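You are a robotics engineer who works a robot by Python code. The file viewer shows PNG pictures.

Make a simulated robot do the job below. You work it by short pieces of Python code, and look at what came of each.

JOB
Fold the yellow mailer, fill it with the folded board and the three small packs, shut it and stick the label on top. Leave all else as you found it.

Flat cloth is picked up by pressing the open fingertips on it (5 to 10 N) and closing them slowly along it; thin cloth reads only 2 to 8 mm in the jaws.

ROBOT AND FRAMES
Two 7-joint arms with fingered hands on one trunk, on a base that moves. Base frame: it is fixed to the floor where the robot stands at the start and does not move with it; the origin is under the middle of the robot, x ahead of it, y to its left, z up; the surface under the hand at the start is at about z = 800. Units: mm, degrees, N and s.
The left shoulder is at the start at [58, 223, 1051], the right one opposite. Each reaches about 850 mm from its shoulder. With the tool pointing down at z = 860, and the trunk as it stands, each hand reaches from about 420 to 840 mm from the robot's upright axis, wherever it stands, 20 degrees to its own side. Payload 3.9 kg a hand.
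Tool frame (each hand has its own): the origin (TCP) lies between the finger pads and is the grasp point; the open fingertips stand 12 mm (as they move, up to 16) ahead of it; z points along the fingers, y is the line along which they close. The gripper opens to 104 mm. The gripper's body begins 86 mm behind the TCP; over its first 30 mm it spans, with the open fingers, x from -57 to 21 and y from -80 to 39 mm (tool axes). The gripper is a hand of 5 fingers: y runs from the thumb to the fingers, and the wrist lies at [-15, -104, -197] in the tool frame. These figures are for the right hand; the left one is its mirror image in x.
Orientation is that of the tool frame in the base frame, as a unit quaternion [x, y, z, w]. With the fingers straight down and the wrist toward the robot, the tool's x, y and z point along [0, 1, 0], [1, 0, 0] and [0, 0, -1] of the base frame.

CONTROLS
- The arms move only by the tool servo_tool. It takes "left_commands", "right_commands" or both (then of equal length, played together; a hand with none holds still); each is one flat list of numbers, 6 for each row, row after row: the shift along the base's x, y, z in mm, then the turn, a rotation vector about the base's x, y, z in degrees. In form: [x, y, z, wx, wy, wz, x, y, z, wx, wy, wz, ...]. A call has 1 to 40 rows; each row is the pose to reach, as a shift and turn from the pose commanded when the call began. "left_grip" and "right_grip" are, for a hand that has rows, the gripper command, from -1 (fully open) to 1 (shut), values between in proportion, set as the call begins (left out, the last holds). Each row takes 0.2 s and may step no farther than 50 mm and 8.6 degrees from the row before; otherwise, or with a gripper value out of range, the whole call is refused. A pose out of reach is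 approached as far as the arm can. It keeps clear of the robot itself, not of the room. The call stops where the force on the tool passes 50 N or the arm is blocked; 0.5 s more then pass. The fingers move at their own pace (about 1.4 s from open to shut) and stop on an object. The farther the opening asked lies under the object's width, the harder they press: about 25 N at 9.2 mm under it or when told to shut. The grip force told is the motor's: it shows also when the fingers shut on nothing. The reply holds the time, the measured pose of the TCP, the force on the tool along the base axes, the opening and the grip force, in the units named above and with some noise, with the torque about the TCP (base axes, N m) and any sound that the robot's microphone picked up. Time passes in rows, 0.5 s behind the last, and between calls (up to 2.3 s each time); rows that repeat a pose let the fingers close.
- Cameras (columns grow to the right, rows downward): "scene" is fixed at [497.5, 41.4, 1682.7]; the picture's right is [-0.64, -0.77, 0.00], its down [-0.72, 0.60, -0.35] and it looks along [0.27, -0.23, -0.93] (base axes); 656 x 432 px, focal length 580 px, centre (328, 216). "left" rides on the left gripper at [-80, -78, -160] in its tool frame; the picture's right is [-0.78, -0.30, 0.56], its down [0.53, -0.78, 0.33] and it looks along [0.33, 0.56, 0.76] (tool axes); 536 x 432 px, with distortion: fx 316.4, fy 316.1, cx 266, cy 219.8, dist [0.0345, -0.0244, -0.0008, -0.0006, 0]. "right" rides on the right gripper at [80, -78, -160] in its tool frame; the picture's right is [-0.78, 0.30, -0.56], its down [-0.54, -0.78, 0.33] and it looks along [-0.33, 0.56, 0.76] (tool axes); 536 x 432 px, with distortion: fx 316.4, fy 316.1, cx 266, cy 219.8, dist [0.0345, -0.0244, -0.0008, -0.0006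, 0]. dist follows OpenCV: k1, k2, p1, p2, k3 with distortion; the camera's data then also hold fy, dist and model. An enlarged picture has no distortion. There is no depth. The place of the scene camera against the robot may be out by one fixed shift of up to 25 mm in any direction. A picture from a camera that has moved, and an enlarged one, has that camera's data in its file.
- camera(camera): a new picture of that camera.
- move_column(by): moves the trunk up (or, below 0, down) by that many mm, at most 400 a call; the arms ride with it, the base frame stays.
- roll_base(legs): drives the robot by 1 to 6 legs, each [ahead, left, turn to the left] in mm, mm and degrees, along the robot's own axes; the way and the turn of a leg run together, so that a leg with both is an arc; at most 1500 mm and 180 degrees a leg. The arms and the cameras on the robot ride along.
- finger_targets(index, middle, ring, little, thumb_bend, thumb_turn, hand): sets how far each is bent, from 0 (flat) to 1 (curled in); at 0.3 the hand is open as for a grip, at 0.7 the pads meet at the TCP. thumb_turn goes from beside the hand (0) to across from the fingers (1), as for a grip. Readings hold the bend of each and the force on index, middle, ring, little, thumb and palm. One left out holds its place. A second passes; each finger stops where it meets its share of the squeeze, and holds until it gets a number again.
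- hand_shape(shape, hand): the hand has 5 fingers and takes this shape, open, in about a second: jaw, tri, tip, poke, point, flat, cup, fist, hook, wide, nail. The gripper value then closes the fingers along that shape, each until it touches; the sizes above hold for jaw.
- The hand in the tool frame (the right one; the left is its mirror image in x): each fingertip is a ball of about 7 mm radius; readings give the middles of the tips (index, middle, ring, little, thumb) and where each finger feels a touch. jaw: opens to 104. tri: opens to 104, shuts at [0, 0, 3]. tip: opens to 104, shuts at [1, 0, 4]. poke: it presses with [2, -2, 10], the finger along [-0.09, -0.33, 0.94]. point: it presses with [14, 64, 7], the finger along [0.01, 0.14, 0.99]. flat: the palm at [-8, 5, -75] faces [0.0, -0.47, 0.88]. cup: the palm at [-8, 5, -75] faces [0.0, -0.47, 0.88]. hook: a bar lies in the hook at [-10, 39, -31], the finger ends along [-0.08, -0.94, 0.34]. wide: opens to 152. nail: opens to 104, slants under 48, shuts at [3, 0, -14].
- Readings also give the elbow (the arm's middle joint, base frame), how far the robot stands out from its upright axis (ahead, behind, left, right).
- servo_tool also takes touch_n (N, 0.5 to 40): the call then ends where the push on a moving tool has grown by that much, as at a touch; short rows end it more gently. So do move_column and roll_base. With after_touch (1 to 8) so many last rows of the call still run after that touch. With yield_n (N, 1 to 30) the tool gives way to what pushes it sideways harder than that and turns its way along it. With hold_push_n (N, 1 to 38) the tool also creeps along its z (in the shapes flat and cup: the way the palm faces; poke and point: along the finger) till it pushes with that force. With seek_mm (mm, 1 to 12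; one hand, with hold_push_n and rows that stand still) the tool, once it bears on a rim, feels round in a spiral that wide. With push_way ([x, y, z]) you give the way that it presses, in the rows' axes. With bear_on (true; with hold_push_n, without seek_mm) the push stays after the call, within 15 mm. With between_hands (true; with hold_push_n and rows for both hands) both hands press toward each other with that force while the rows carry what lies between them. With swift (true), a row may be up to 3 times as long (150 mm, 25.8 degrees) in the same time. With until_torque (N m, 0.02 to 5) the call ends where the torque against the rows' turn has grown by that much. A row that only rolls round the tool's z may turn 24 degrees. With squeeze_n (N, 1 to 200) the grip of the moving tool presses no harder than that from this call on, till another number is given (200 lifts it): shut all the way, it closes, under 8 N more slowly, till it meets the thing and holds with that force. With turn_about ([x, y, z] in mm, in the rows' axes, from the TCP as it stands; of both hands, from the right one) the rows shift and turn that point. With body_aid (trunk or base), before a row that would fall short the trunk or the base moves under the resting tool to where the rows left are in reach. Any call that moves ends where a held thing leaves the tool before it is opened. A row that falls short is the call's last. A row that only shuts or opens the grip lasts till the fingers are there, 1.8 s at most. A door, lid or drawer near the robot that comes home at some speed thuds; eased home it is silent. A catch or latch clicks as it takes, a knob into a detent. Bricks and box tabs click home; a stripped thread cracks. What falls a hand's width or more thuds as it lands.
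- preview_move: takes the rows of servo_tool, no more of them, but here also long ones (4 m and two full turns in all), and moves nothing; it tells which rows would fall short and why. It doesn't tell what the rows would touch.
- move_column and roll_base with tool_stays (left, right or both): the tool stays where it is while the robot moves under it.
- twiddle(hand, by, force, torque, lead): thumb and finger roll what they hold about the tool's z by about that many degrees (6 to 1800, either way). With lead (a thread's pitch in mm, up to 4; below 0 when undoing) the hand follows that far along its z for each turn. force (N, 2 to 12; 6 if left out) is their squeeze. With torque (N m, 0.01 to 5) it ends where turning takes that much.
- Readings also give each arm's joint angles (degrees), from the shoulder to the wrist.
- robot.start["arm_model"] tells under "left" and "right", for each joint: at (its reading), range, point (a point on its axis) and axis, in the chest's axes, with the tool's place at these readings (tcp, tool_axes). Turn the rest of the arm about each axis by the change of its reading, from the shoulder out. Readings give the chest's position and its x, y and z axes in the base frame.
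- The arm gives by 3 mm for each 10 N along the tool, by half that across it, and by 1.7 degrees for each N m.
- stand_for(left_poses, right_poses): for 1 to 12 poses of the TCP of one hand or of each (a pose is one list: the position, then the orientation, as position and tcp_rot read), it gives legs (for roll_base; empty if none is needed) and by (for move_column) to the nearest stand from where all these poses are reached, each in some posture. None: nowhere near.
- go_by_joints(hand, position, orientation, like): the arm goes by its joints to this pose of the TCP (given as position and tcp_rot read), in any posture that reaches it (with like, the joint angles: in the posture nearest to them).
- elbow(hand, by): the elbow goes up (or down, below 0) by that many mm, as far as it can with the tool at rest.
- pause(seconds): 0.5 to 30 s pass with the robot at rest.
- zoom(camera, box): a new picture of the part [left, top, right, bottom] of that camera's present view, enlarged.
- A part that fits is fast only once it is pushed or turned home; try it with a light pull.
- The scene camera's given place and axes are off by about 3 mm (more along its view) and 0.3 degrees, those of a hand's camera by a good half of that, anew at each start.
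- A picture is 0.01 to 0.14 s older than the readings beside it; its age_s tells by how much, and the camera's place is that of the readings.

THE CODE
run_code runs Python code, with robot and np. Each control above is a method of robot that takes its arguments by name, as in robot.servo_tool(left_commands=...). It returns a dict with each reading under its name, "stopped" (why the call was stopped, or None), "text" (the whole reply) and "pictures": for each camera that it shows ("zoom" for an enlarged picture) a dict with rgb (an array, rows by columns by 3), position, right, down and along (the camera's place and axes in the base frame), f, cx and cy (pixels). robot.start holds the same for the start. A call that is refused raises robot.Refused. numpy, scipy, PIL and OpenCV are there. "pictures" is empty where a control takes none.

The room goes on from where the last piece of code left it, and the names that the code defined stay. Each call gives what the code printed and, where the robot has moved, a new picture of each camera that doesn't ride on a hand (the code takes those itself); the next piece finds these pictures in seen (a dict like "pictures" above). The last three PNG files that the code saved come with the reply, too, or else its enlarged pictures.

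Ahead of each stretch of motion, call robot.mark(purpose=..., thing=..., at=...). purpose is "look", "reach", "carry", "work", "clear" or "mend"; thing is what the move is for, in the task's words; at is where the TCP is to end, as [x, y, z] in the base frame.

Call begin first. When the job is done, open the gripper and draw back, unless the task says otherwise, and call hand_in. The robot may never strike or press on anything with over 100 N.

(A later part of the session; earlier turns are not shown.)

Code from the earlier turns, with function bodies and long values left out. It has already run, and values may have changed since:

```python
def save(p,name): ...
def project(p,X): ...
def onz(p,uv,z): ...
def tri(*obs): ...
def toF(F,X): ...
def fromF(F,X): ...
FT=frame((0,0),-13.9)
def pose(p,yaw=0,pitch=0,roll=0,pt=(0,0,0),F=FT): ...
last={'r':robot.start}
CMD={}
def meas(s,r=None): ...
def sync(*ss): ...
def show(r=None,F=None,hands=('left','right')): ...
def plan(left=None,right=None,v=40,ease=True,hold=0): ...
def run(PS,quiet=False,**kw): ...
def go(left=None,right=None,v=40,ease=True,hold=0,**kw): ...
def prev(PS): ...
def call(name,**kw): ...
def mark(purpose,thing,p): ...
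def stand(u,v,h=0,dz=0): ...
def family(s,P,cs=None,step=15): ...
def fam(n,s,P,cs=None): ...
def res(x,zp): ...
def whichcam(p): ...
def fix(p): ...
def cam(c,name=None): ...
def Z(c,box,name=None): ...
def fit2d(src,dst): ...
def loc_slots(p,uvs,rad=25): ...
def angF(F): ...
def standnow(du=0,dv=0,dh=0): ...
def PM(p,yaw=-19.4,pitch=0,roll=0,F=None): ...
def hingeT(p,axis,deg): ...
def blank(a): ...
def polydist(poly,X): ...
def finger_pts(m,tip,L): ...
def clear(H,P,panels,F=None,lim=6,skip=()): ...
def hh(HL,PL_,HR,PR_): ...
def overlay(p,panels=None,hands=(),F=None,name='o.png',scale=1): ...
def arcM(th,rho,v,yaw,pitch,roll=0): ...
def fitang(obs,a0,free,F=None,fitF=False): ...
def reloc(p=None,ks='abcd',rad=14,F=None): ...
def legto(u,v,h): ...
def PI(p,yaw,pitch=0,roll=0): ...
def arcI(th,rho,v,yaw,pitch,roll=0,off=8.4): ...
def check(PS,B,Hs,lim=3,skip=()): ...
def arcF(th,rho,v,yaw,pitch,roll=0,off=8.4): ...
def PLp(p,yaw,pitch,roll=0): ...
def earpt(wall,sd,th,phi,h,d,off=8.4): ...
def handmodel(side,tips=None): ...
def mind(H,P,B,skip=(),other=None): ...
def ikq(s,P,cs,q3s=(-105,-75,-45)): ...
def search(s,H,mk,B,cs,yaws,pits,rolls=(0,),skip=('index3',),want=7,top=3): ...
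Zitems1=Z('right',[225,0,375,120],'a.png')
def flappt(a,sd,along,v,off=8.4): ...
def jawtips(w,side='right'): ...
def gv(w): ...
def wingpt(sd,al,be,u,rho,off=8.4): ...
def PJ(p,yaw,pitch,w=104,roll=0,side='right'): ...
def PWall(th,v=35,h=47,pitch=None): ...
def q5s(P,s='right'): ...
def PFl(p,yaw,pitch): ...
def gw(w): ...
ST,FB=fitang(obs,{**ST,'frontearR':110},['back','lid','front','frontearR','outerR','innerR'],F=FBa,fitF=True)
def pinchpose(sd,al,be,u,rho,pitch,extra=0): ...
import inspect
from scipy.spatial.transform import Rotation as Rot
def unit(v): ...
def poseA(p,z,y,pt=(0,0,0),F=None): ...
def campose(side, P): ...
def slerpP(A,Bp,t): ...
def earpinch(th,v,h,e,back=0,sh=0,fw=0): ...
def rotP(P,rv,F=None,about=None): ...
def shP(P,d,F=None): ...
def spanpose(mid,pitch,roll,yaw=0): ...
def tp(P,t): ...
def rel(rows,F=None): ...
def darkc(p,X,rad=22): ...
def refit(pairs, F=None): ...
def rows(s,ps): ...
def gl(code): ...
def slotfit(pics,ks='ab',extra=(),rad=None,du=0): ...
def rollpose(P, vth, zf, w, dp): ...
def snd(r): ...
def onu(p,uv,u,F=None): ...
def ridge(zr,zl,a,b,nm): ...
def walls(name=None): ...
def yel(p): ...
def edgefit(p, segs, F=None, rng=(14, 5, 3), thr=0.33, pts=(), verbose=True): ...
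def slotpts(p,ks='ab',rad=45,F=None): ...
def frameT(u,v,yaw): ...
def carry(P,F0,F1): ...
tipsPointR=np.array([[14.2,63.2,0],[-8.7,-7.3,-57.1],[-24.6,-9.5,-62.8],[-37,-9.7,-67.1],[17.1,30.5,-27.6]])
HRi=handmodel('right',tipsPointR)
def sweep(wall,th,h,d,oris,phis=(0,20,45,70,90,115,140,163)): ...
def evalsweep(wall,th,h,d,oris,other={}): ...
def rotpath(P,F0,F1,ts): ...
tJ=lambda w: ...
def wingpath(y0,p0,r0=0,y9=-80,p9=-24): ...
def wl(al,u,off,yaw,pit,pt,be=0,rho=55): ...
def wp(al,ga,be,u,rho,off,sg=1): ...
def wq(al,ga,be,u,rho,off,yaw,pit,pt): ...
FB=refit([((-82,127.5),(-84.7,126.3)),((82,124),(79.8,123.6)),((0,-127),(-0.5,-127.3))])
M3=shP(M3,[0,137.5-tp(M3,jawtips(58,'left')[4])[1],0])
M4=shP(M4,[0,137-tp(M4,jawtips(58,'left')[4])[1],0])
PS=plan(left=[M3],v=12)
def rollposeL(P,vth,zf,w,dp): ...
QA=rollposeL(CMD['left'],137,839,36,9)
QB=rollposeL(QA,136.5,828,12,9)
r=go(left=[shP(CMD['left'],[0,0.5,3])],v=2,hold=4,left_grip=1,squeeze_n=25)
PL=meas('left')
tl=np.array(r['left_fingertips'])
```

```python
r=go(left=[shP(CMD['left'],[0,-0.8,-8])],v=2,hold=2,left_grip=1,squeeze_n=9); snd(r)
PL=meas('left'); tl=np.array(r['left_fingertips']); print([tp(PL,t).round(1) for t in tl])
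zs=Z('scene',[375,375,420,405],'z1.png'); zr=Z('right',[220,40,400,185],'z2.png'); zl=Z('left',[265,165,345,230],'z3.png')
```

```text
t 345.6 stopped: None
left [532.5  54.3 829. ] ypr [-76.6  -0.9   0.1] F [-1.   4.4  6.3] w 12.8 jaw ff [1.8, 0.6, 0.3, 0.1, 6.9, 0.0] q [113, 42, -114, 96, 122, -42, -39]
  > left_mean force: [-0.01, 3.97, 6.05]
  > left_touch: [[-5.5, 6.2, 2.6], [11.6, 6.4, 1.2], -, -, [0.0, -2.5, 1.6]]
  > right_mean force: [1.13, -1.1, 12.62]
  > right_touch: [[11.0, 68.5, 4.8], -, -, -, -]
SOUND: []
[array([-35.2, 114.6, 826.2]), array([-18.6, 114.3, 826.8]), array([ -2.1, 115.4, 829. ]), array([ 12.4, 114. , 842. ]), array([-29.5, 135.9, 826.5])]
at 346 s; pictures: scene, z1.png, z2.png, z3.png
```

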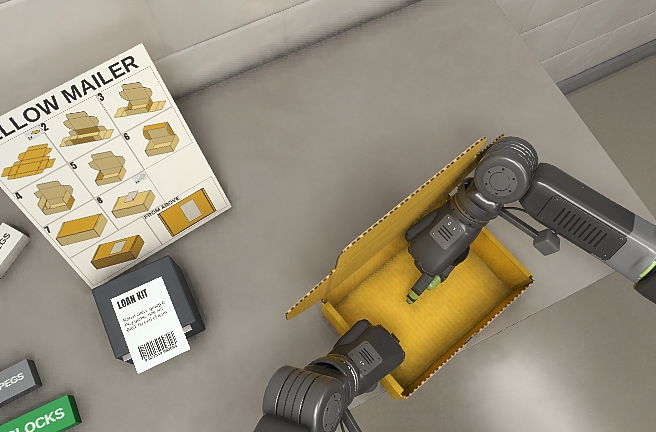

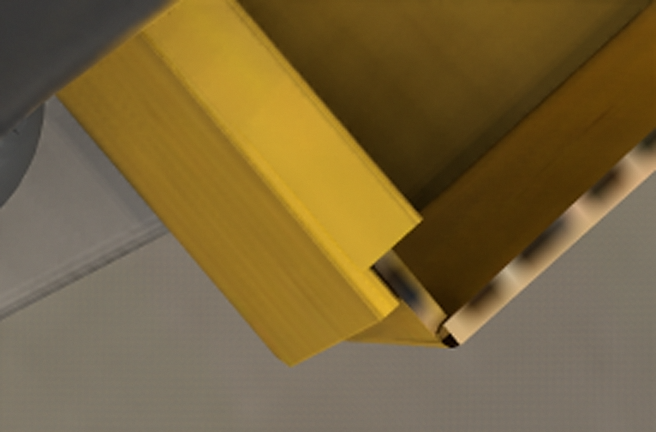

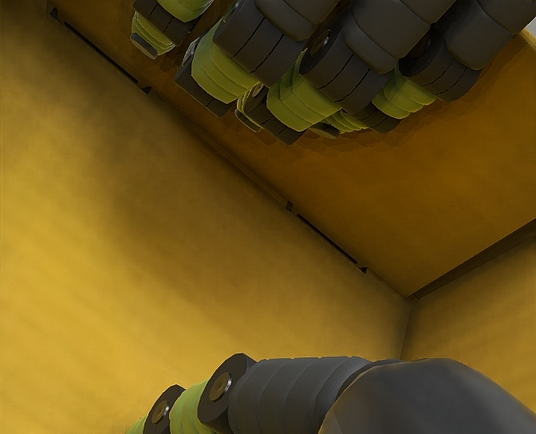

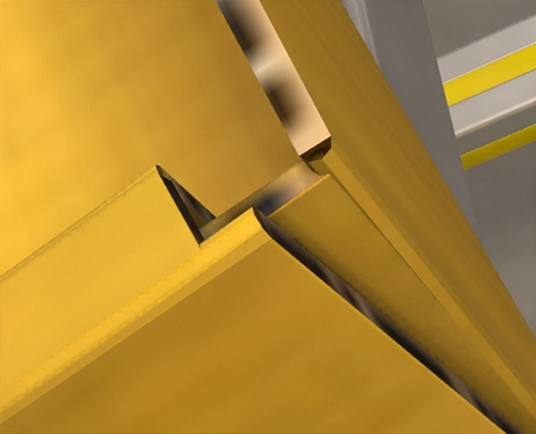

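```python
ST.update(outerL=90,innerL=180,backearL=90,frontearL=90,lid=24); B=blank(ST)
QL=shP(rotP(CMD['left'],[0,12,0],about=[-27,124,826]),[1,1.5,1]); HLw=handmodel('left',tl)
Rt=pose([-61,121,899],-5,5,12,pt=tipsPointR[0],F=FB)
R0=CMD['right']
R1=rotP(shP(R0,[-4,0,22]),[0,-7,0],about=tp(R0,tipsPointR[0])+[-4,0,22])
R2=pose([-25,5,885],70,5,-10,pt=tipsPointR[0],F=FB)
R3=pose([-70,55,912],25,5,5,pt=tipsPointR[0],F=FB)
PS=plan(right=[R1,R2,R3,shP(Rt,[-6,-8,6]),Rt],v=35)
for Q in PS['right']:
    c=clear(HRi,Q,blank({**ST,'lid':6}),lim=6); h=hh(HLw,QL,HRi,Q)
    if c or h[0]<20: print(tp(Q,tipsPointR[0]).round(),c,h)
print(clear(HLw,QL,B,lim=8,skip=('index3','middle3','ring3','little3','thumb2')))
rr=prev(PS)
if 'every row' in rr['text']:
    r=go(left=[QL],v=5,quiet=True)
    mark('reach','yellow mailer: top of the left side wall',Rt)
    r=run(PS); show(hands=('left',)); sync('right')
    PR=meas('right'); tr=np.array(r['right_fingertips']); print(tp(PR,tr[0]).round(1))
    pl=cam('left','L1.png'); pr=cam('right','R1.png')
```

```text
[ 12.  11. 815.] {'index3-base': 6, 'little1-back': 6, 'little1-lid': 3, 'palm-lid': 1, 'wrist-dustR': 5, 'wristjoint-dustR': -11, 'wristjoint-lid': -3, 'wristjoint-tuck': 1} (53, 'middle1', 'index2')
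[ 10.  11. 825.] {'wristjoint-dustR': 3} (50, 'middle1', 'index2')
[-61. 121. 899.] {} (19, 'palm', 'index2')
{'little1-backearL': 8, 'little1-innerL': 2, 'little1-stripL': 2, 'palm-innerL': 7, 'palm-stripL': 7, 'wrist-dustL': -5, 'wristjoint-dustL': -4}
21 rows: every row is in reach
right fingertips at the last pose, as now bent (base frame): [[497.0, -82.0, 890.0], [431.0, -112.0, 949.0], [428.0, -128.0, 951.0], [426.0, -140.0, 952.0], [468.0, -82.0, 921.0]]
t 352.0 stopped: None
right [442.8  17.4 894.2] ypr [ 9.1  6.6 12. ] F [-0.5 -0.5  0.1] w 0.0 point ff [0.0, 0.0, 0.0, 0.1, 0.1, 0.1] q [101, 16, -84, 114, 64, -85, 94]
  > left_touch: [[-6.0, 7.1, 3.3], [11.1, 7.1, 2.6], [27.4, 6.5, -0.2], -, [0.0, -2.9, 1.3]]
t 352.0 stopped: None
left [533.1  53.7 827.1] ypr [-76.4  -1.1 -11.8] F [-0.2 -0.4  3.5] w 11.5 jaw ff [2.6, 2.2, 1.8, 0.2, 6.3, 0.1] q [108, 40, -110, 86, 135, -53, -45]
  > left_touch: [[-6.0, 7.1, 3.3], [11.1, 7.1, 2.6], [27.4, 6.5, -0.2], -, [0.0, -2.9, 1.3]]
[-61.5 120.7 889.4]
at 352 s; pictures: scene, L1.png, R1.png
```

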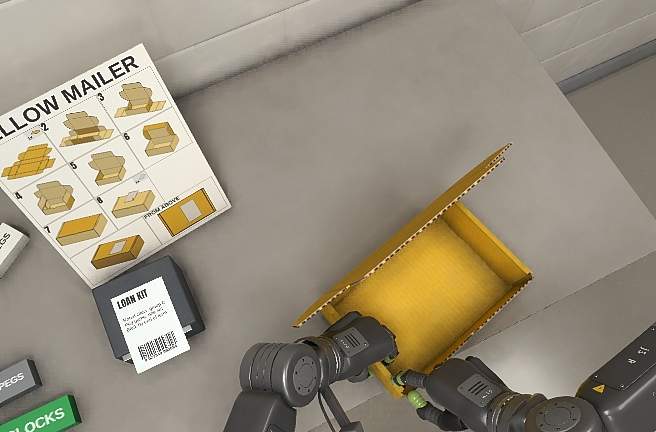

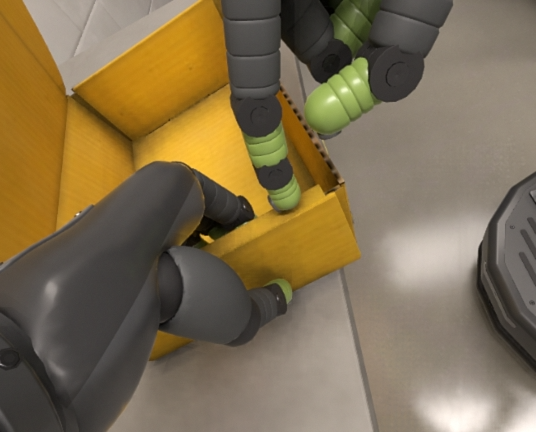

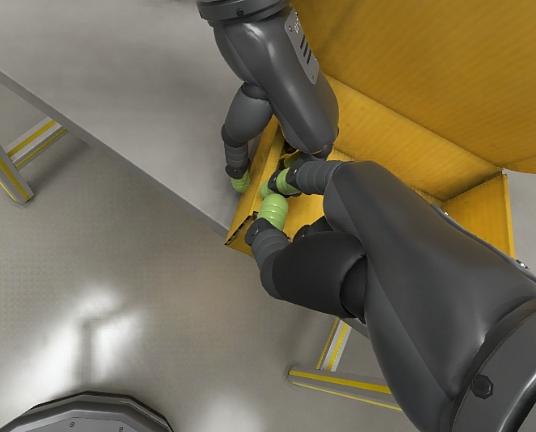

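```python
zl=Z('left',[255,160,355,240],'z3.png'); zr=Z('right',[225,160,315,250],'z2.png')
print(project(zl,PR[0]+PR[1]@tr[0]),project(zr,PR[0]+PR[1]@tr[0]))
```

```text
[139.7 183.6] [273.3 140.5]
at 352 s; pictures: z3.png, z2.png
```

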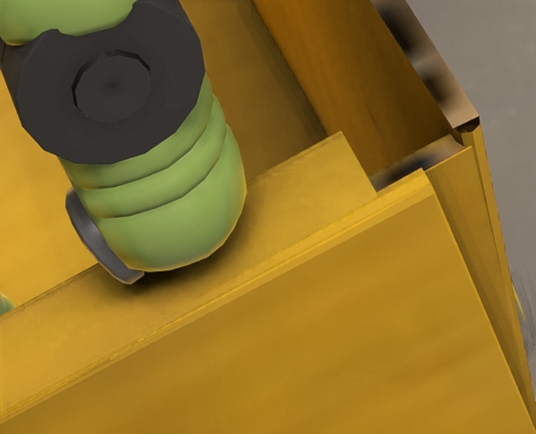

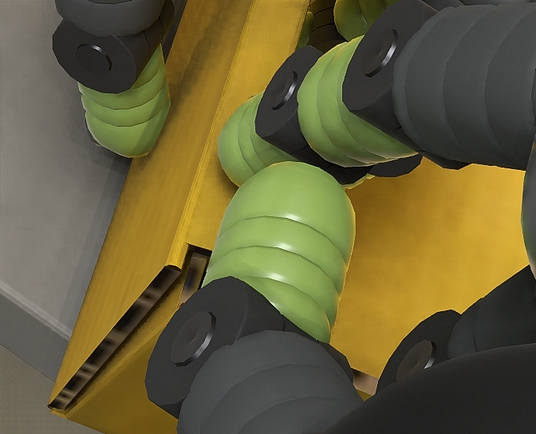

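```python
X=tri((zl,(170,200)),(zr,(262,145))); b_=toF(FB,X[0]); print('ball',b_.round(1),X[1])
X=tri((zl,(378,191)),(zr,(188,243))); r_=toF(FB,X[0]); print('root',r_.round(1),X[1])
dv=float(np.clip((r_[1]-6.3)-b_[1],-3,3)); print(dv)
mark('work','yellow mailer: press the left side wall\'s top down',CMD['right'])
rw=[[0,dv*s,0] for s in (0.6,1,1,1,1,1,1,1,1,1)]
r=call('servo_tool',right_commands=rel(rw),hold_push_n=25,push_way=[0,0,-1],bear_on=True); show(); snd(r)
zl=Z('left',[255,160,355,240],'z3.png'); zs=Z('scene',[330,290,430,410],'z1.png')
```

```text
ball [-62.7 122.2 888.3] [0.5, 0.5]
root [-78.  126.2 880.8] [0.0, 0.0]
-2.3286147278774934
t 354.1 stopped: None
left [534.2  53.1 827.6] ypr [-76.3  -0.9 -11.9] F [3.9 1.5 2.4] w 11.5 jaw ff [2.7, 2.3, 2.0, 0.3, 6.5, 0.0] q [108, 39, -110, 85, 135, -53, -45]
right [443.4  16.4 886.3] ypr [ 9.4  2.8 13.4] F [-8.6 -2.6 25.7] w 96.0 point ff [24.8, 0.0, 0.0, 0.1, 0.1, 0.0] q [99, 17, -85, 117, 58, -83, 95]
  > left_mean force: [3.48, -0.2, 2.97]
  > left_touch: [[-5.7, 7.2, 3.4], [10.7, 7.6, 3.0], [26.8, 5.7, -0.5], -, [0.7, -3.1, 2.4]]
  > right_mean force: [-7.27, -1.6, 20.88]
  > right_touch: [[12.6, 67.6, 4.8], -, -, -, -]
  > heard: click, click
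SOUND: ['heard: click, click']
at 354 s; pictures: scene, z3.png, z1.png
```

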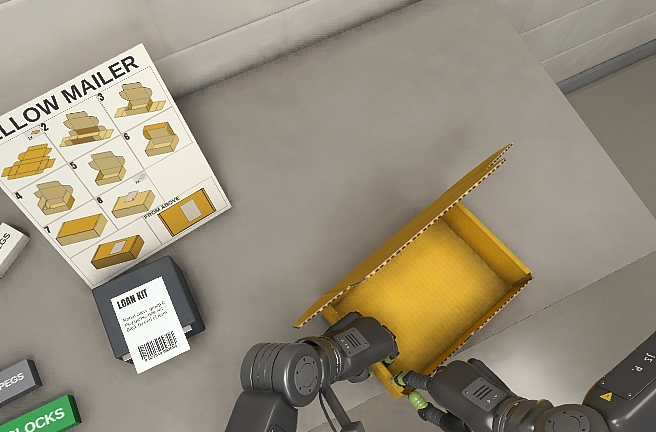

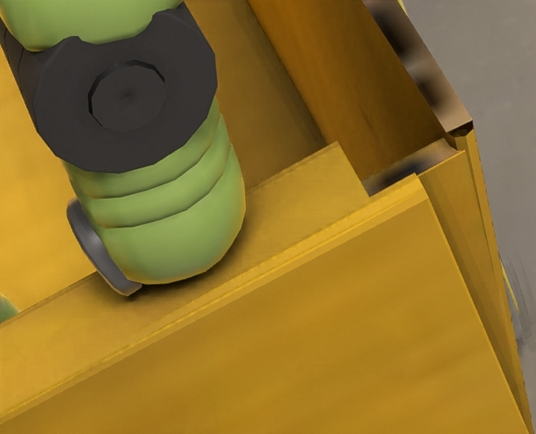

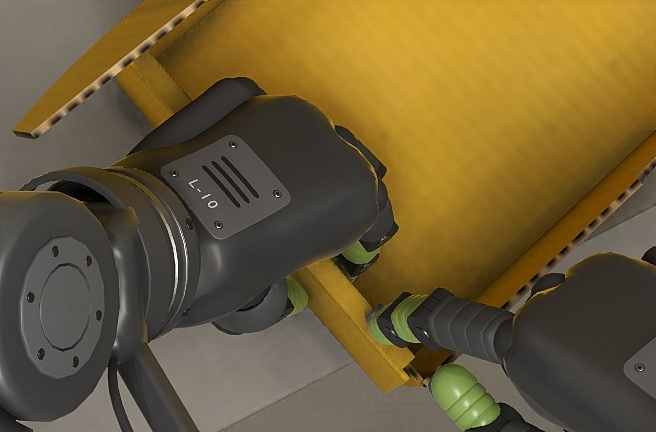

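```python
r=call('pause',seconds=2); snd(r)
mark('clear','yellow mailer: left side wall',shP(CMD['right'],[-30,-60,40]))
r=call('servo_tool',right_commands=rel([[-2,0,6],[-5,0,15],[-8,0,26],[-12,-4,40],[-20,-16,54],[-28,-36,62],[-32,-52,64]])); sync('right'); show(); snd(r)
print(type(Zitems1)); save(Zitems1,'z1.png')
zl=Z('left',[255,160,355,240],'z3.png'); pr=cam('right','R1.png')
```

```text
SOUND: []
t 358.1 stopped: None
left [534.5  53.2 827.2] ypr [-76.3  -0.9 -12.3] F [ 0.6 -0.2  2.8] w 11.3 jaw ff [2.5, 2.1, 1.4, 0.0, 5.5, 0.0] q [108, 39, -111, 85, 135, -53, -45]
right [424.9 -45.7 938.1] ypr [ 9.3  6.5 12.1] F [-0.6 -0.6  0.2] w 96.0 point ff [0.0, 0.0, 0.0, 0.0, 0.0, 0.1] q [104, 27, -76, 123, 71, -89, 91]
  > left_touch: [[-6.3, 7.5, 2.7], [10.8, 5.3, 1.6], [26.3, 5.3, -0.2], -, [-0.5, -2.8, 1.8]]
SOUND: []
<class 'dict'>
at 358 s; pictures: scene, z1.png, z3.png, R1.png
```

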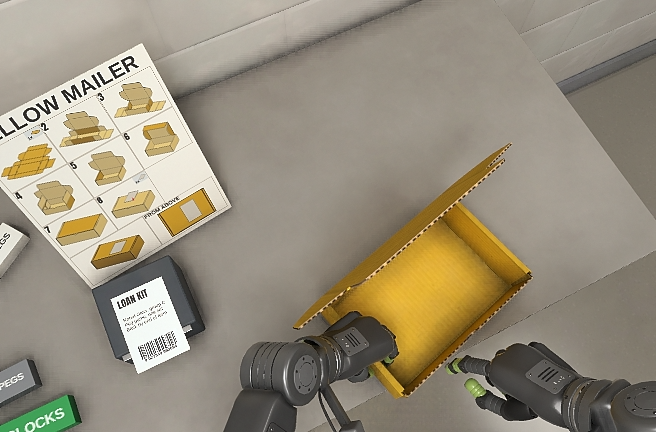

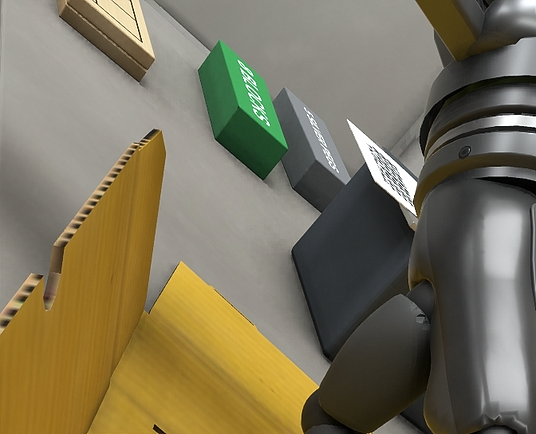

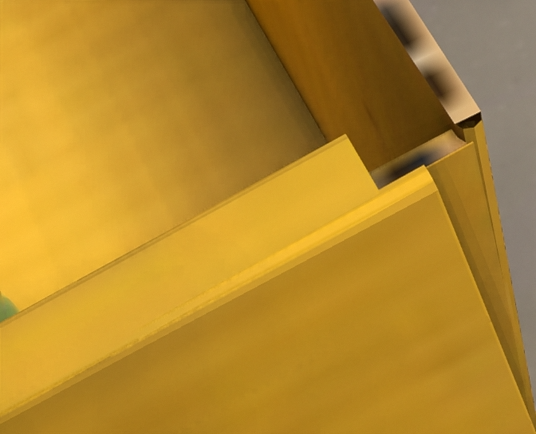

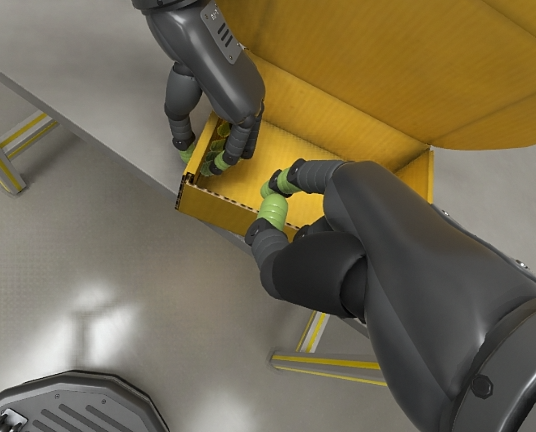

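```python
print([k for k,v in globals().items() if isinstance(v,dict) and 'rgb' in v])
save(fix(robot.start['pictures']['left']),'z1.png')
z=Z('scene',[0,200,130,432],'z2.png')
for nm,uv,z_ in (('board near bottom',(139,80),800),('board near top',(144,68),822),('board far top',(155,58),822),('green bottom',(264,180),800)):
    print(nm,toF(FT,onz(Zitems1,np.array(uv,float),z_)).round())
print(toF(FT,np.array(Zitems1['position'])).round())
zs=Z('scene',[440,195,545,300],'z3.png')
```

```text
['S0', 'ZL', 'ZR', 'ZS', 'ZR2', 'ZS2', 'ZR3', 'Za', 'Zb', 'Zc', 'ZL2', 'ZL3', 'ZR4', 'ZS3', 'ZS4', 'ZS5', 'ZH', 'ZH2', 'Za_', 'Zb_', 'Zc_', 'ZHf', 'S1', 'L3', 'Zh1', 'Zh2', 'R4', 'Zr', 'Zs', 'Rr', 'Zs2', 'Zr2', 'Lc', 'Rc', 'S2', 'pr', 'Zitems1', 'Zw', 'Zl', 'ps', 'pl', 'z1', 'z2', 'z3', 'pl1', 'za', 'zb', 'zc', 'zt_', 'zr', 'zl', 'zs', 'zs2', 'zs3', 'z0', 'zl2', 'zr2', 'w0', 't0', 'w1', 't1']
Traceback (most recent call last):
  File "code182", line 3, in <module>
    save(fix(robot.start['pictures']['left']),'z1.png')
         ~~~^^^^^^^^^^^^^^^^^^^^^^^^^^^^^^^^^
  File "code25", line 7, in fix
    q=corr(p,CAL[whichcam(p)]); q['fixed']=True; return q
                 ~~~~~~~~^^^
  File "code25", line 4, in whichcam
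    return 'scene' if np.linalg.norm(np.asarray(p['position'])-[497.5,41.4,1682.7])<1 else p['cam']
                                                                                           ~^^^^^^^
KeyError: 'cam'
at 358 s; pictures: none, as the robot has not moved
```

```python
L00=dict(robot.start['pictures']['left']); L00['cam']='left'; L00=fix(L00); save(L00,'z1.png')
z=Z('scene',[0,200,130,432],'z2.png')
for nm,uv,z_ in (('board near bottom',(139,80),800),('board near top',(144,68),822),('board far top',(155,58),822),('green bottom',(264,180),800)):
    print(nm,toF(FT,onz(Zitems1,np.array(uv,float),z_)).round())
print(toF(FT,np.array(Zitems1['position'])).round(),toF(FT,np.array(L00['position'])).round())
zs=Z('scene',[440,195,545,300],'z3.png')
```

```text
board near bottom [589. 441. 800.]
board near top [570. 370. 822.]
board far top [580. 404. 822.]
green bottom [691. 453. 800.]
[ 401. -295.  966.] [ 489.   75. 1127.]
at 358 s; pictures: z1.png, z2.png, z3.png
```

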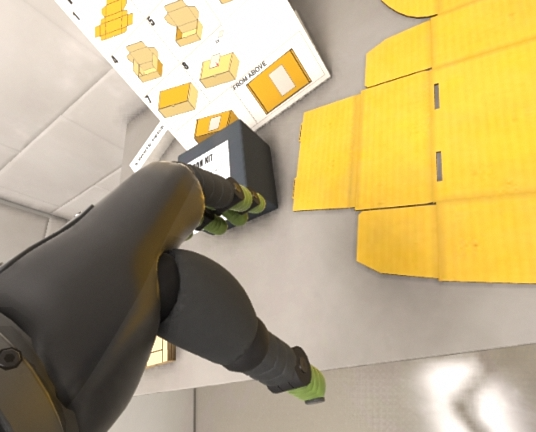

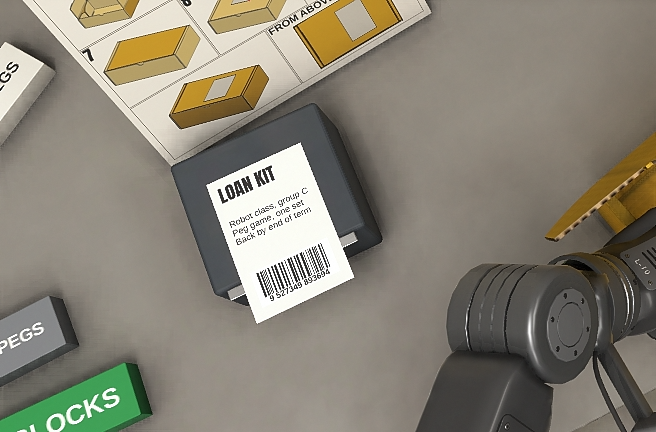

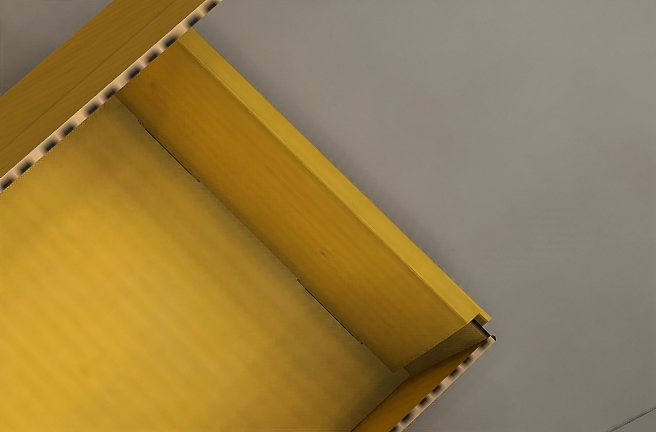

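```python
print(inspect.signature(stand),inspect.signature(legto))
for nm,uv in (('white a',(55,70)),('white b',(8,42)),('grey',(63,297)),('green',(137,363))):
    print(nm,toF(FT,onz(z,np.array(uv,float),835)).round())
for su,sv in ((110,220),(130,230),(90,250)):
    cs=stand(su,sv,0); print('---',su,sv)
    for n,P in (('box back right',pose([640,-10,850],0,0,0,F=FT)),('box front',pose([560,40,850],0,0,0,F=FT)),('board',pose([570,540,815],0,0,0,F=FT)),('white',pose([935,510,820],0,0,0,F=FT)),('white p-15',pose([935,510,820],0,-15,0,F=FT)),('white up',pose([935,510,880],0,-10,0,F=FT))):
        try: fam(n,'left',P,cs)
        except Exception as e: print(n,'none',e)
```

```text
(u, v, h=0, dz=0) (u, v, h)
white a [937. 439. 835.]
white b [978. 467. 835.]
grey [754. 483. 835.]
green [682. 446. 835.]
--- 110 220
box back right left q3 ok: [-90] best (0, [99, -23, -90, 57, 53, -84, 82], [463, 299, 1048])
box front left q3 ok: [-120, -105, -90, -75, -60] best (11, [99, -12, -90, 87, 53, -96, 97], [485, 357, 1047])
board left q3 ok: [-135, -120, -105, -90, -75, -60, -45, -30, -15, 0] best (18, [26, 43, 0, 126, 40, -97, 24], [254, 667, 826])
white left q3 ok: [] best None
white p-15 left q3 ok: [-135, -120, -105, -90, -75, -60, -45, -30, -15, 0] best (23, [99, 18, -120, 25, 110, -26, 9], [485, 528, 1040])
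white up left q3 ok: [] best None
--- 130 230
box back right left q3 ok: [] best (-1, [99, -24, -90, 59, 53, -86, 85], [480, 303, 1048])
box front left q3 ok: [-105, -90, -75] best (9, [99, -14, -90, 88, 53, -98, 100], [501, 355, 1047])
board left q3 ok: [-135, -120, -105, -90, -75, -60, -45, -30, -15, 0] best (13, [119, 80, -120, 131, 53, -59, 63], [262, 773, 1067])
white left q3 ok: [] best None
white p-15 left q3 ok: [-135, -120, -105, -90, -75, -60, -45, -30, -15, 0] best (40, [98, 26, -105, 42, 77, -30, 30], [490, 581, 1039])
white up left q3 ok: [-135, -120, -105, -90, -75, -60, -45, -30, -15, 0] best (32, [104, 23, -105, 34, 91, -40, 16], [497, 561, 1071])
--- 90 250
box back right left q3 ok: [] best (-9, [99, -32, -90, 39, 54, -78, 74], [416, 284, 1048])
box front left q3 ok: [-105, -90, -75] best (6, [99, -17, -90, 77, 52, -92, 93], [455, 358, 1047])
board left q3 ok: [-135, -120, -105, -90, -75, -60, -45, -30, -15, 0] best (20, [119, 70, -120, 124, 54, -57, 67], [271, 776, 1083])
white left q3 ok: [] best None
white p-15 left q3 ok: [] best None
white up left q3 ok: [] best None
at 358 s; pictures: none, as the robot has not moved
```

```python
def bestm(s,P,cs):
    f=family(s,P,cs,step=30); return max([x[0] for x in f]) if f else -99
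def keyposes(bv):
    return {'boxBR':pose([628,bv-45,850],0,0,0,F=FT),'boxF':pose([555,bv,850],0,0,0,F=FT),'boxUp':pose([600,bv-20,930],0,0,0,F=FT),'board':pose([570,540,815],0,0,0,F=FT),'white':pose([935,500,820],-20,-8,0,F=FT),'whiteUp':pose([925,500,870],-20,-8,0,F=FT)}
import time; t0_=time.time()
for bv in (100,):
  K=keyposes(bv)
  for su,sv,h,dz in ((150,240,0,0),(150,200,0,0),(130,260,-8,0),(120,260,-15,0),(120,220,-10,0),(160,200,-5,0),(150,150,0,0)):
    cs=stand(su,sv,h,dz); print(bv,su,sv,h,dz,{k:bestm('left',P,cs) for k,P in K.items()})
print(time.time()-t0_)
```

```text
100 150 240 0 0 {'boxBR': 9, 'boxF': 14, 'boxUp': 13, 'board': 8, 'white': 29, 'whiteUp': 38}
100 150 200 0 0 {'boxBR': 16, 'boxF': 21, 'boxUp': 20, 'board': 12, 'white': 21, 'whiteUp': 32}
100 130 260 -8 0 {'boxBR': 15, 'boxF': 20, 'boxUp': 19, 'board': 6, 'white': 37, 'whiteUp': 45}
100 120 260 -15 0 {'boxBR': 24, 'boxF': 26, 'boxUp': 28, 'board': 4, 'white': 45, 'whiteUp': 51}
100 120 220 -10 0 {'boxBR': 25, 'boxF': 27, 'boxUp': 28, 'board': 10, 'white': 30, 'whiteUp': 39}
100 160 200 -5 0 {'boxBR': 21, 'boxF': 25, 'boxUp': 25, 'board': 7, 'white': 42, 'whiteUp': 49}
100 150 150 0 0 {'boxBR': 24, 'boxF': 25, 'boxUp': 28, 'board': 17, 'white': -99, 'whiteUp': 19}
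0.9465682506561279
at 358 s; pictures: none, as the robot has not moved
```

```python
for nm,uv,z_ in (('disp RF bottom',(383,242),800),('disp RB top',(317,104),875),('disp RF top',(366,213),875),('label FR',(354,278),878),('label FL',(257,323),878)): print(nm,toF(FT,onz(z,np.array(uv,float),z_)).round())
F4=frameT(600,90,-1.5)
P=shP(CMD['left'],[0,0,3.0]); Ls=rotpath(P,FB,F4,(0.04,0.35,0.7,1))
PS=plan(left=Ls,v=22); rr=prev(PS)
if 'every row' in rr['text']:
    mark('carry','yellow mailer: onto the table, near the things to pack',Ls[-1])
    r=run(PS,left_grip=1,squeeze_n=16); snd(r)
    FB=F4
    r=call('servo_tool',left_commands=[0,0,0,0,0,0]*2,left_grip=gv(32)); show(hands=('left',)); snd(r)
    ps=cam('scene'); overlay(ps,blank(ST),[],name='o.png',scale=2); pr=cam('right','R1.png')
```

```text
disp RF bottom [695. 251. 800.]
disp RB top [798. 249. 875.]
disp RF top [702. 246. 875.]
label FR [660. 271. 878.]
label FL [661. 345. 878.]
11 rows: every row is in reach
left fingertips at the last pose, as now bent (base frame): [[601.0, 63.0, 829.0], [617.0, 59.0, 826.0], [633.0, 54.0, 825.0], [650.0, 50.0, 833.0], [611.0, 81.0, 828.0]]
t 360.8 stopped: None
left [573.8 217.  830.8] ypr [-91.5  -0.9 -12. ] F [-0.1  0.5 -0.4] w 8.8 jaw ff [6.7, 4.0, 0.6, 0.1, 11.2, 0.0] q [103, 41, -104, 54, 139, -86, -80]
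  > left_touch: [[-6.0, 7.7, 4.1], [9.8, 5.7, 1.8], [25.4, 4.7, -1.0], -, [0.3, -1.7, 2.1]]
SOUND: []
t 362.4 stopped: None
left [573.6 217.5 831.3] ypr [-91.5  -0.8 -12.1] F [ 0.5 -0.3  0.7] w 33.0 jaw ff [0.0, 0.0, 0.0, 0.0, 0.0, 0.0] q [103, 41, -104, 54, 139, -86, -80]
  > left_mean force: [-0.14, 0.03, -0.15]
  > right_mean force: [-0.25, 0.07, -0.1]
SOUND: []
at 362 s; pictures: scene, o.png, R1.png
```

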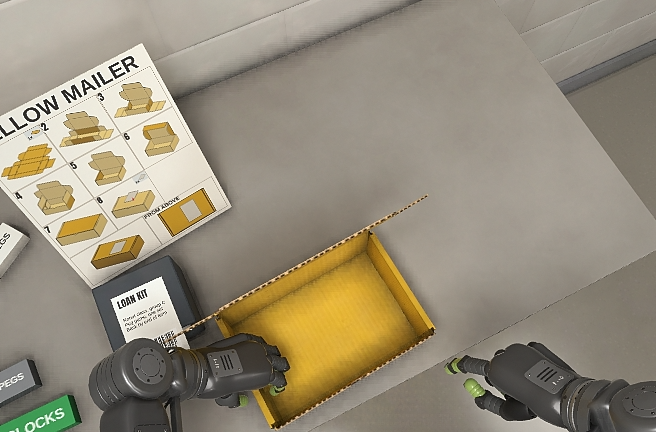

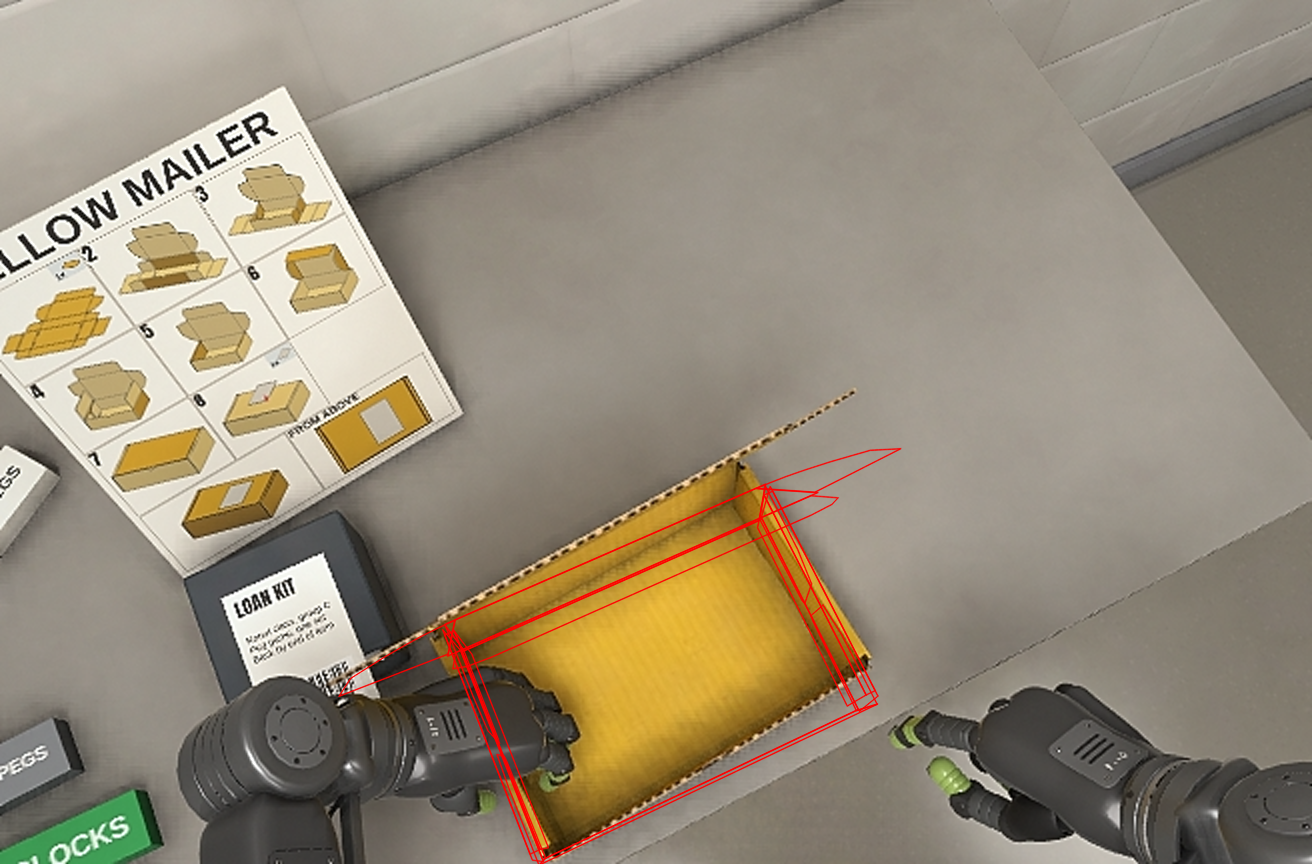

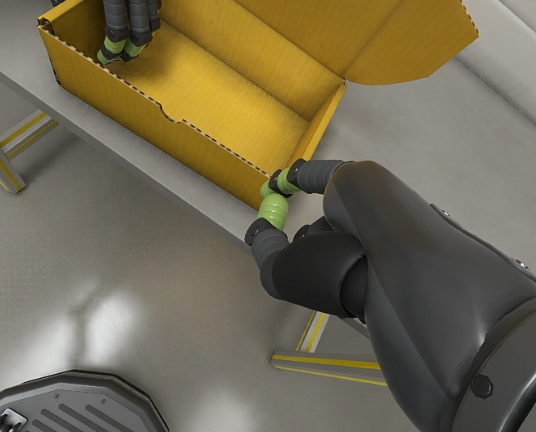

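```python
za=Z('scene',[205,215,455,432],'z1.png'); zr=Z('right',[20,0,360,240],'z2.png')
```

```text
at 362 s; pictures: z1.png, z2.png
```

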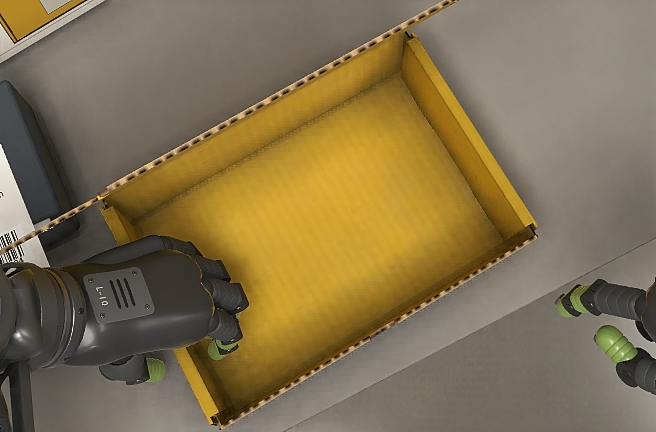

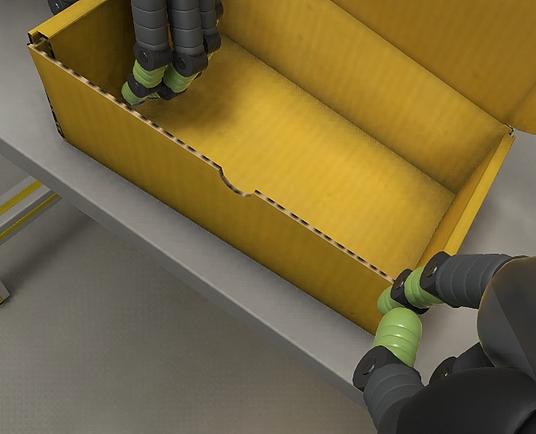

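```python
def cornerfit(p,pts,z=880.5):
    return refit([(m_,toF(FB,onz(p,np.array(uv,float),z))[:2]) for m_,uv in pts])
FB=cornerfit(za,[((-82,-128),(538,227)),((82,-128),(415,34)),((-82,128),(211,424)),((82,128),(100,208))])
print([toF(FB,onz(za,np.array(uv,float),878)).round(1) for uv in ((536,237),(221,429))])
print(last['r']['text'].split('robot x')[1][:200]); print(legto(150,190,-3))
print(toF(FT,CMD['right'][0]).round(),toF(FT,CMD['left'][0]).round())
```

```text
refit d [9.9 0.4] 5.59 res 0.5 T [609.9  90.1   0. ] 4.1
[array([ -86.4, -123.6,  878. ]), array([-87.4, 123.8, 878. ])]
, y, heading: [-1.0, -59.6, -14.0]
stands out: [663.0, 423.0, 494.0, 418.0]
chest position: [20.5, -62.5, 1057.1]
chest axes: [[0.9564, -0.2382, -0.169], [0.2415, 0.9704, -0.001], [0.1642, -0.0399, 0.
[129.9, 251.7, -2.9]
[425. -46. 938.] [575. 215. 831.]
at 362 s; pictures: none, as the robot has not moved
```

```python
pl=cam('left'); pr=cam('right'); Mref={'left':meas('left'),'right':meas('right')}
g=np.asarray(L00['rgb']).astype(int); 
from PIL import Image, ImageDraw
boxes=[(530,620,440,680,822),(650,695,446,600,840),(720,760,483,640,835),(900,990,440,600,835)]
ims=[]
cands=[([570,600,960],-15,0),([560,620,980],-25,0),([540,600,980],-25,-10)]
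for p_,yw,pt_ in cands:
    P=pose(p_,yw,pt_,0,F=FT); c=campose('left',P); im=Image.fromarray(np.asarray(L00['rgb']).astype(np.uint8)); d=ImageDraw.Draw(im)
    for u0,u1,v0,v1,z_ in boxes:
        q=[tuple(project(c,fromF(FT,np.array([u,v,z_],float)))) for u,v in ((u0,v0),(u1,v0),(u1,v1),(u0,v1),(u0,v0))]; d.line(q,fill=(255,0,0),width=2)
    ims.append(np.array(im)); fam('v','left',P,stand(150,190,-3))
save({'rgb':np.hstack(ims)},'o.png')
```

```text
v left q3 ok: [-120, -105, -90, -75, -60, -45, -30] best (26, [140, 99, -105, 118, 91, -79, 9], [217, 737, 1027])
v left q3 ok: [-120, -105, -90, -75, -60, -45, -30] best (33, [128, 99, -90, 111, 101, -81, -7], [210, 738, 1037])
v left q3 ok: [-105, -90, -75, -60, -45] best (23, [129, 108, -90, 121, 103, -72, -7], [163, 731, 1010])
at 362 s; pictures: o.png
```

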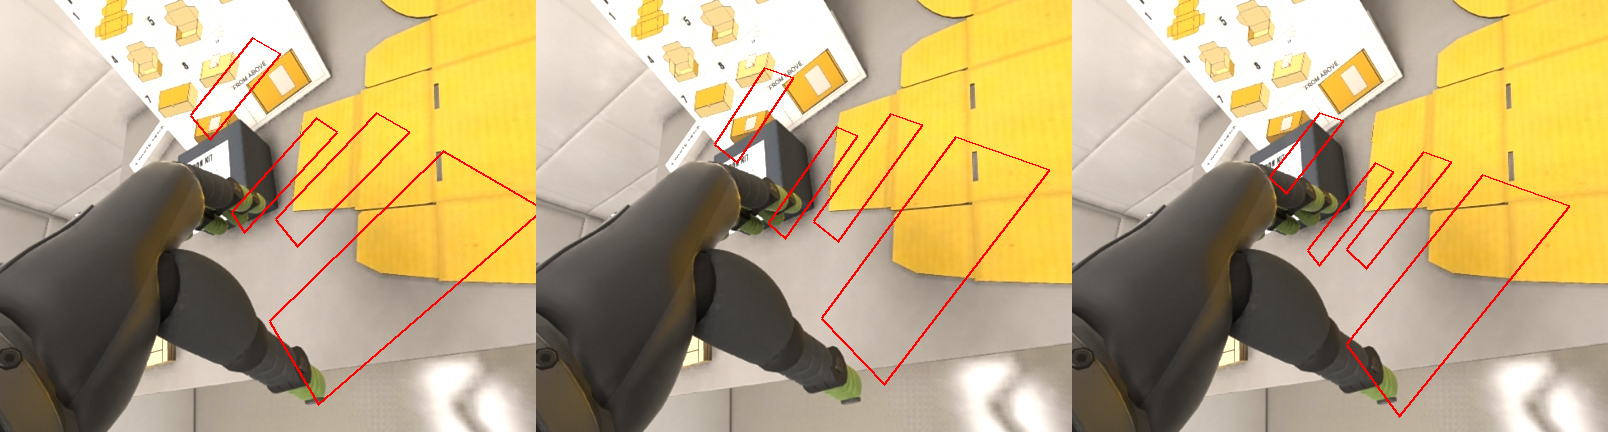

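```python
bp=last['r']['robot x, y, heading']; print(bp)
Fb0=(np.array([bp[0],bp[1],0.]),Rot.from_rotvec([0,0,np.radians(bp[2])]).as_matrix()); Fb1=frameT(150,190,-3)
Lt=pose([555,600,975],-22,-5,0,F=FT); Lpre=carry(Lt,Fb1,Fb0)
Rt_=pose([605,-75,985],35,-5,0,pt=tipsPointR[0],F=FT); Rpre=carry(Rt_,Fb1,Fb0)
print(toF(FT,Lpre[0]).round(),toF(FT,Rpre[0]).round())
sync('left'); L0=CMD['left']
L1=rotP(shP(L0,[-14,0,58]),[0,-8,0]); L2=shP(slerpP(L1,Lpre,0.4),[-20,0,10],FT)
R0=CMD['right']
PS=plan(left=[L1,L2,Lpre],right=[slerpP(R0,Rpre,0.15),slerpP(R0,Rpre,0.55),Rpre],v=40)
B=blank({**ST,'lid':20}); HLw=handmodel('left',jawtips(33,'left'))
print(check(PS,B,{'left':HLw,'right':HRi},lim=0))
rr=prev(PS)
if 'every row' in rr['text']:
    mark('reach','folded board',Lt)
    n=4; r=run({k:v[:n] for k,v in PS.items()},quiet=True); r=run({k:v[n:] for k,v in PS.items()},left_grip=-1)
    pl=cam('left','L1.png'); pr=cam('right','R1.png')
```

```text
[-1.0, -59.6, -14.0]
[397. 372. 975.] [ 440. -350.  979.]
0 {'left': {'wrist-dustL': -3}, 'right': {}} (210, 'index1', 'index3')
1
14 rows: every row is in reach
left fingertips at the last pose, as now bent (base frame): [[492.0, 248.0, 972.0], [502.0, 262.0, 972.0], [511.0, 275.0, 976.0], [520.0, 288.0, 988.0], [457.0, 278.0, 970.0]]
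right fingertips at the last pose, as now bent (base frame): [[394.0, -405.0, 984.0], [336.0, -457.0, 1036.0], [340.0, -472.0, 1040.0], [344.0, -483.0, 1043.0], [362.0, -415.0, 1008.0]]
t 367.9 stopped: None
left [400.1 372.9 972.4] ypr [-19.2  -4.9   0.4] F [-0.6  0.5 -0.2] w 103.1 jaw ff [0.1, 0.1, 0.1, 0.0, 0.0, 0.0] q [138, 103, -99, 119, 97, -76, -1]
right [ 440.1 -348.3  978.7] ypr [37.8 -5.  -0.3] F [ 0.5 -0.3  0.5] w 96.0 point ff [0.1, 0.1, 0.0, 0.0, 0.0, 0.0] q [96, 83, -62, 122, 100, -68, 3]
at 368 s; pictures: scene, L1.png, R1.png
```

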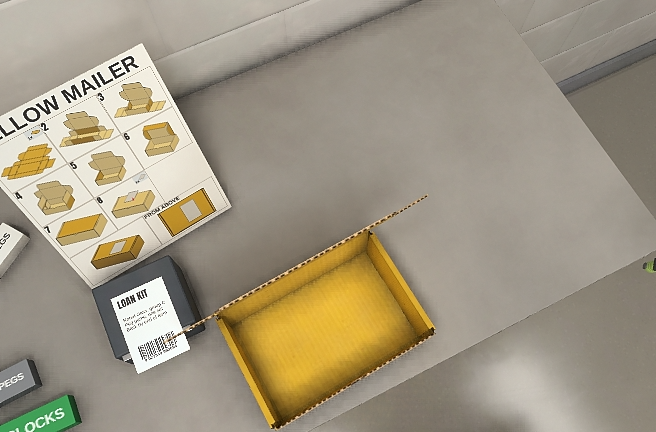

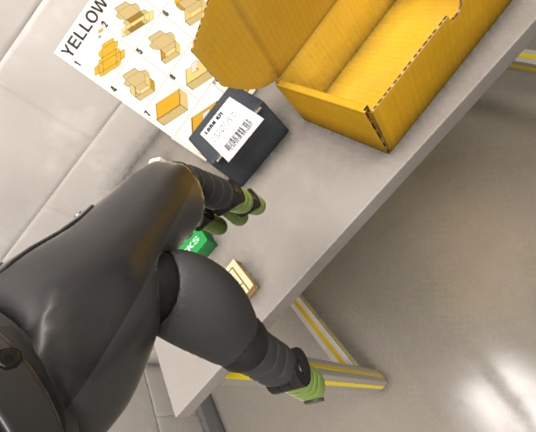

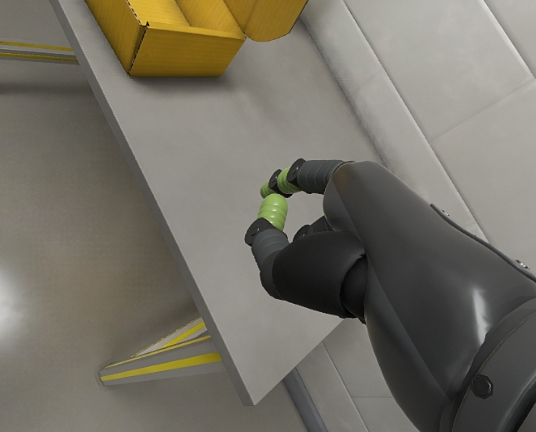

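```python
print('table corner',toF(FT,onz(pl,np.array([175,416.]),800)).round(),'left foot',toF(FT,onz(pl,np.array([385,384.]),0)).round(),'right foot',toF(FT,onz(pr,np.array([99,378.]),0)).round())
for nm,uv in (('a',(233,260)),('b',(257,286))): print(nm,toF(FT,onz(pl,np.array(uv,float),822)).round())
pl_pre=pl; zpre=Z('left',[140,140,290,310],'z1.png')
leg=legto(150,190,-3); print(leg)
```

```text
table corner [495. 639. 800.] left foot [528. 584.   0.] right foot [ 523. -421.    0.]
a [580. 446. 822.]
b [519. 438. 822.]
[129.9, 251.7, -2.9]
at 368 s; pictures: z1.png
```

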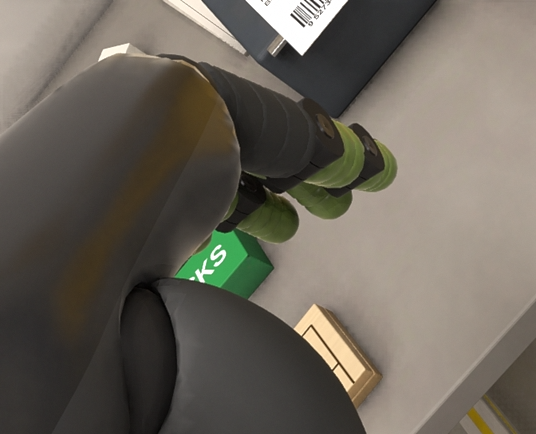

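```python
r=call('roll_base',legs=[leg]); sync('left'); sync('right'); show(); print(r['robot x, y, heading'],r['stopped'])
pl=cam('left','L1.png'); pr=cam('right','R1.png'); pl_a=pl
zi=Z('left',[150,40,500,380],'z1.png')
```

```text
t 370.4 stopped: None
left [555.4 599.1 973.6] ypr [-21.8  -5.   -0. ] F [-0.5 -0.1  0.5] w 103.1 jaw ff [0.1, 0.0, 0.1, 0.0, 0.0, 0.0] q [138, 103, -99, 119, 97, -77, -1]
right [ 560.7 -122.2  977.9] ypr [35.  -4.8 -0.3] F [ 0.1 -0.4 -0.1] w 96.0 point ff [0.1, 0.1, 0.1, 0.0, 0.0, 0.0] q [96, 83, -62, 122, 100, -68, 3]
[192.3, 147.2, -16.9] None
at 370 s; pictures: scene, L1.png, R1.png, z1.png
```

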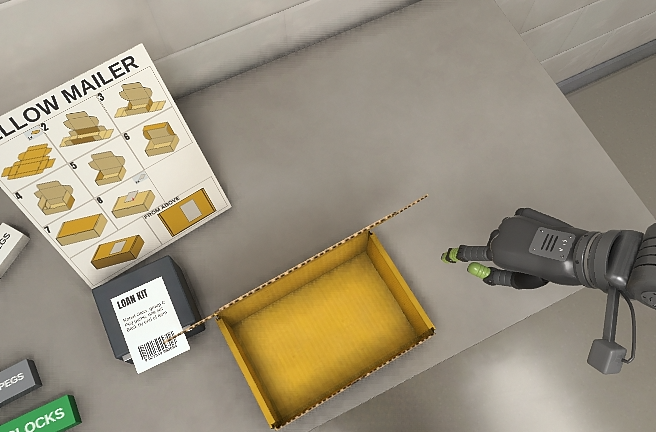

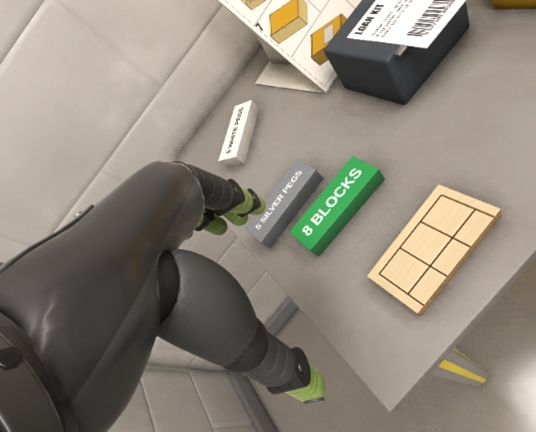

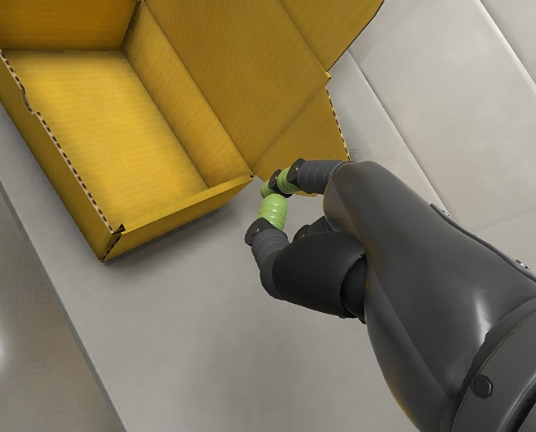

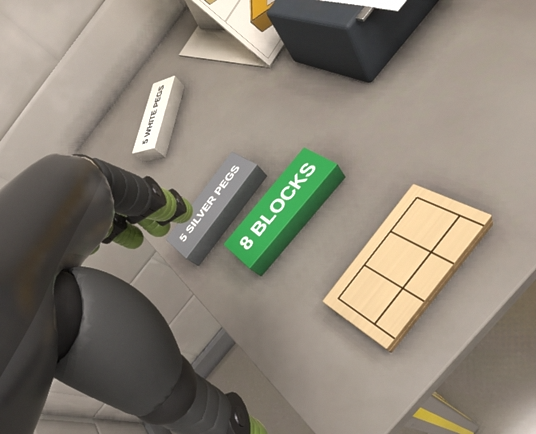

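```python
Zboard=Z('left',[355,175,515,325],'z1.png'); Zpk=Z('left',[235,140,395,265],'z2.png'); Zwh=Z('left',[195,90,285,175],'z3.png')
```

```text
at 370 s; pictures: z1.png, z2.png, z3.png
```

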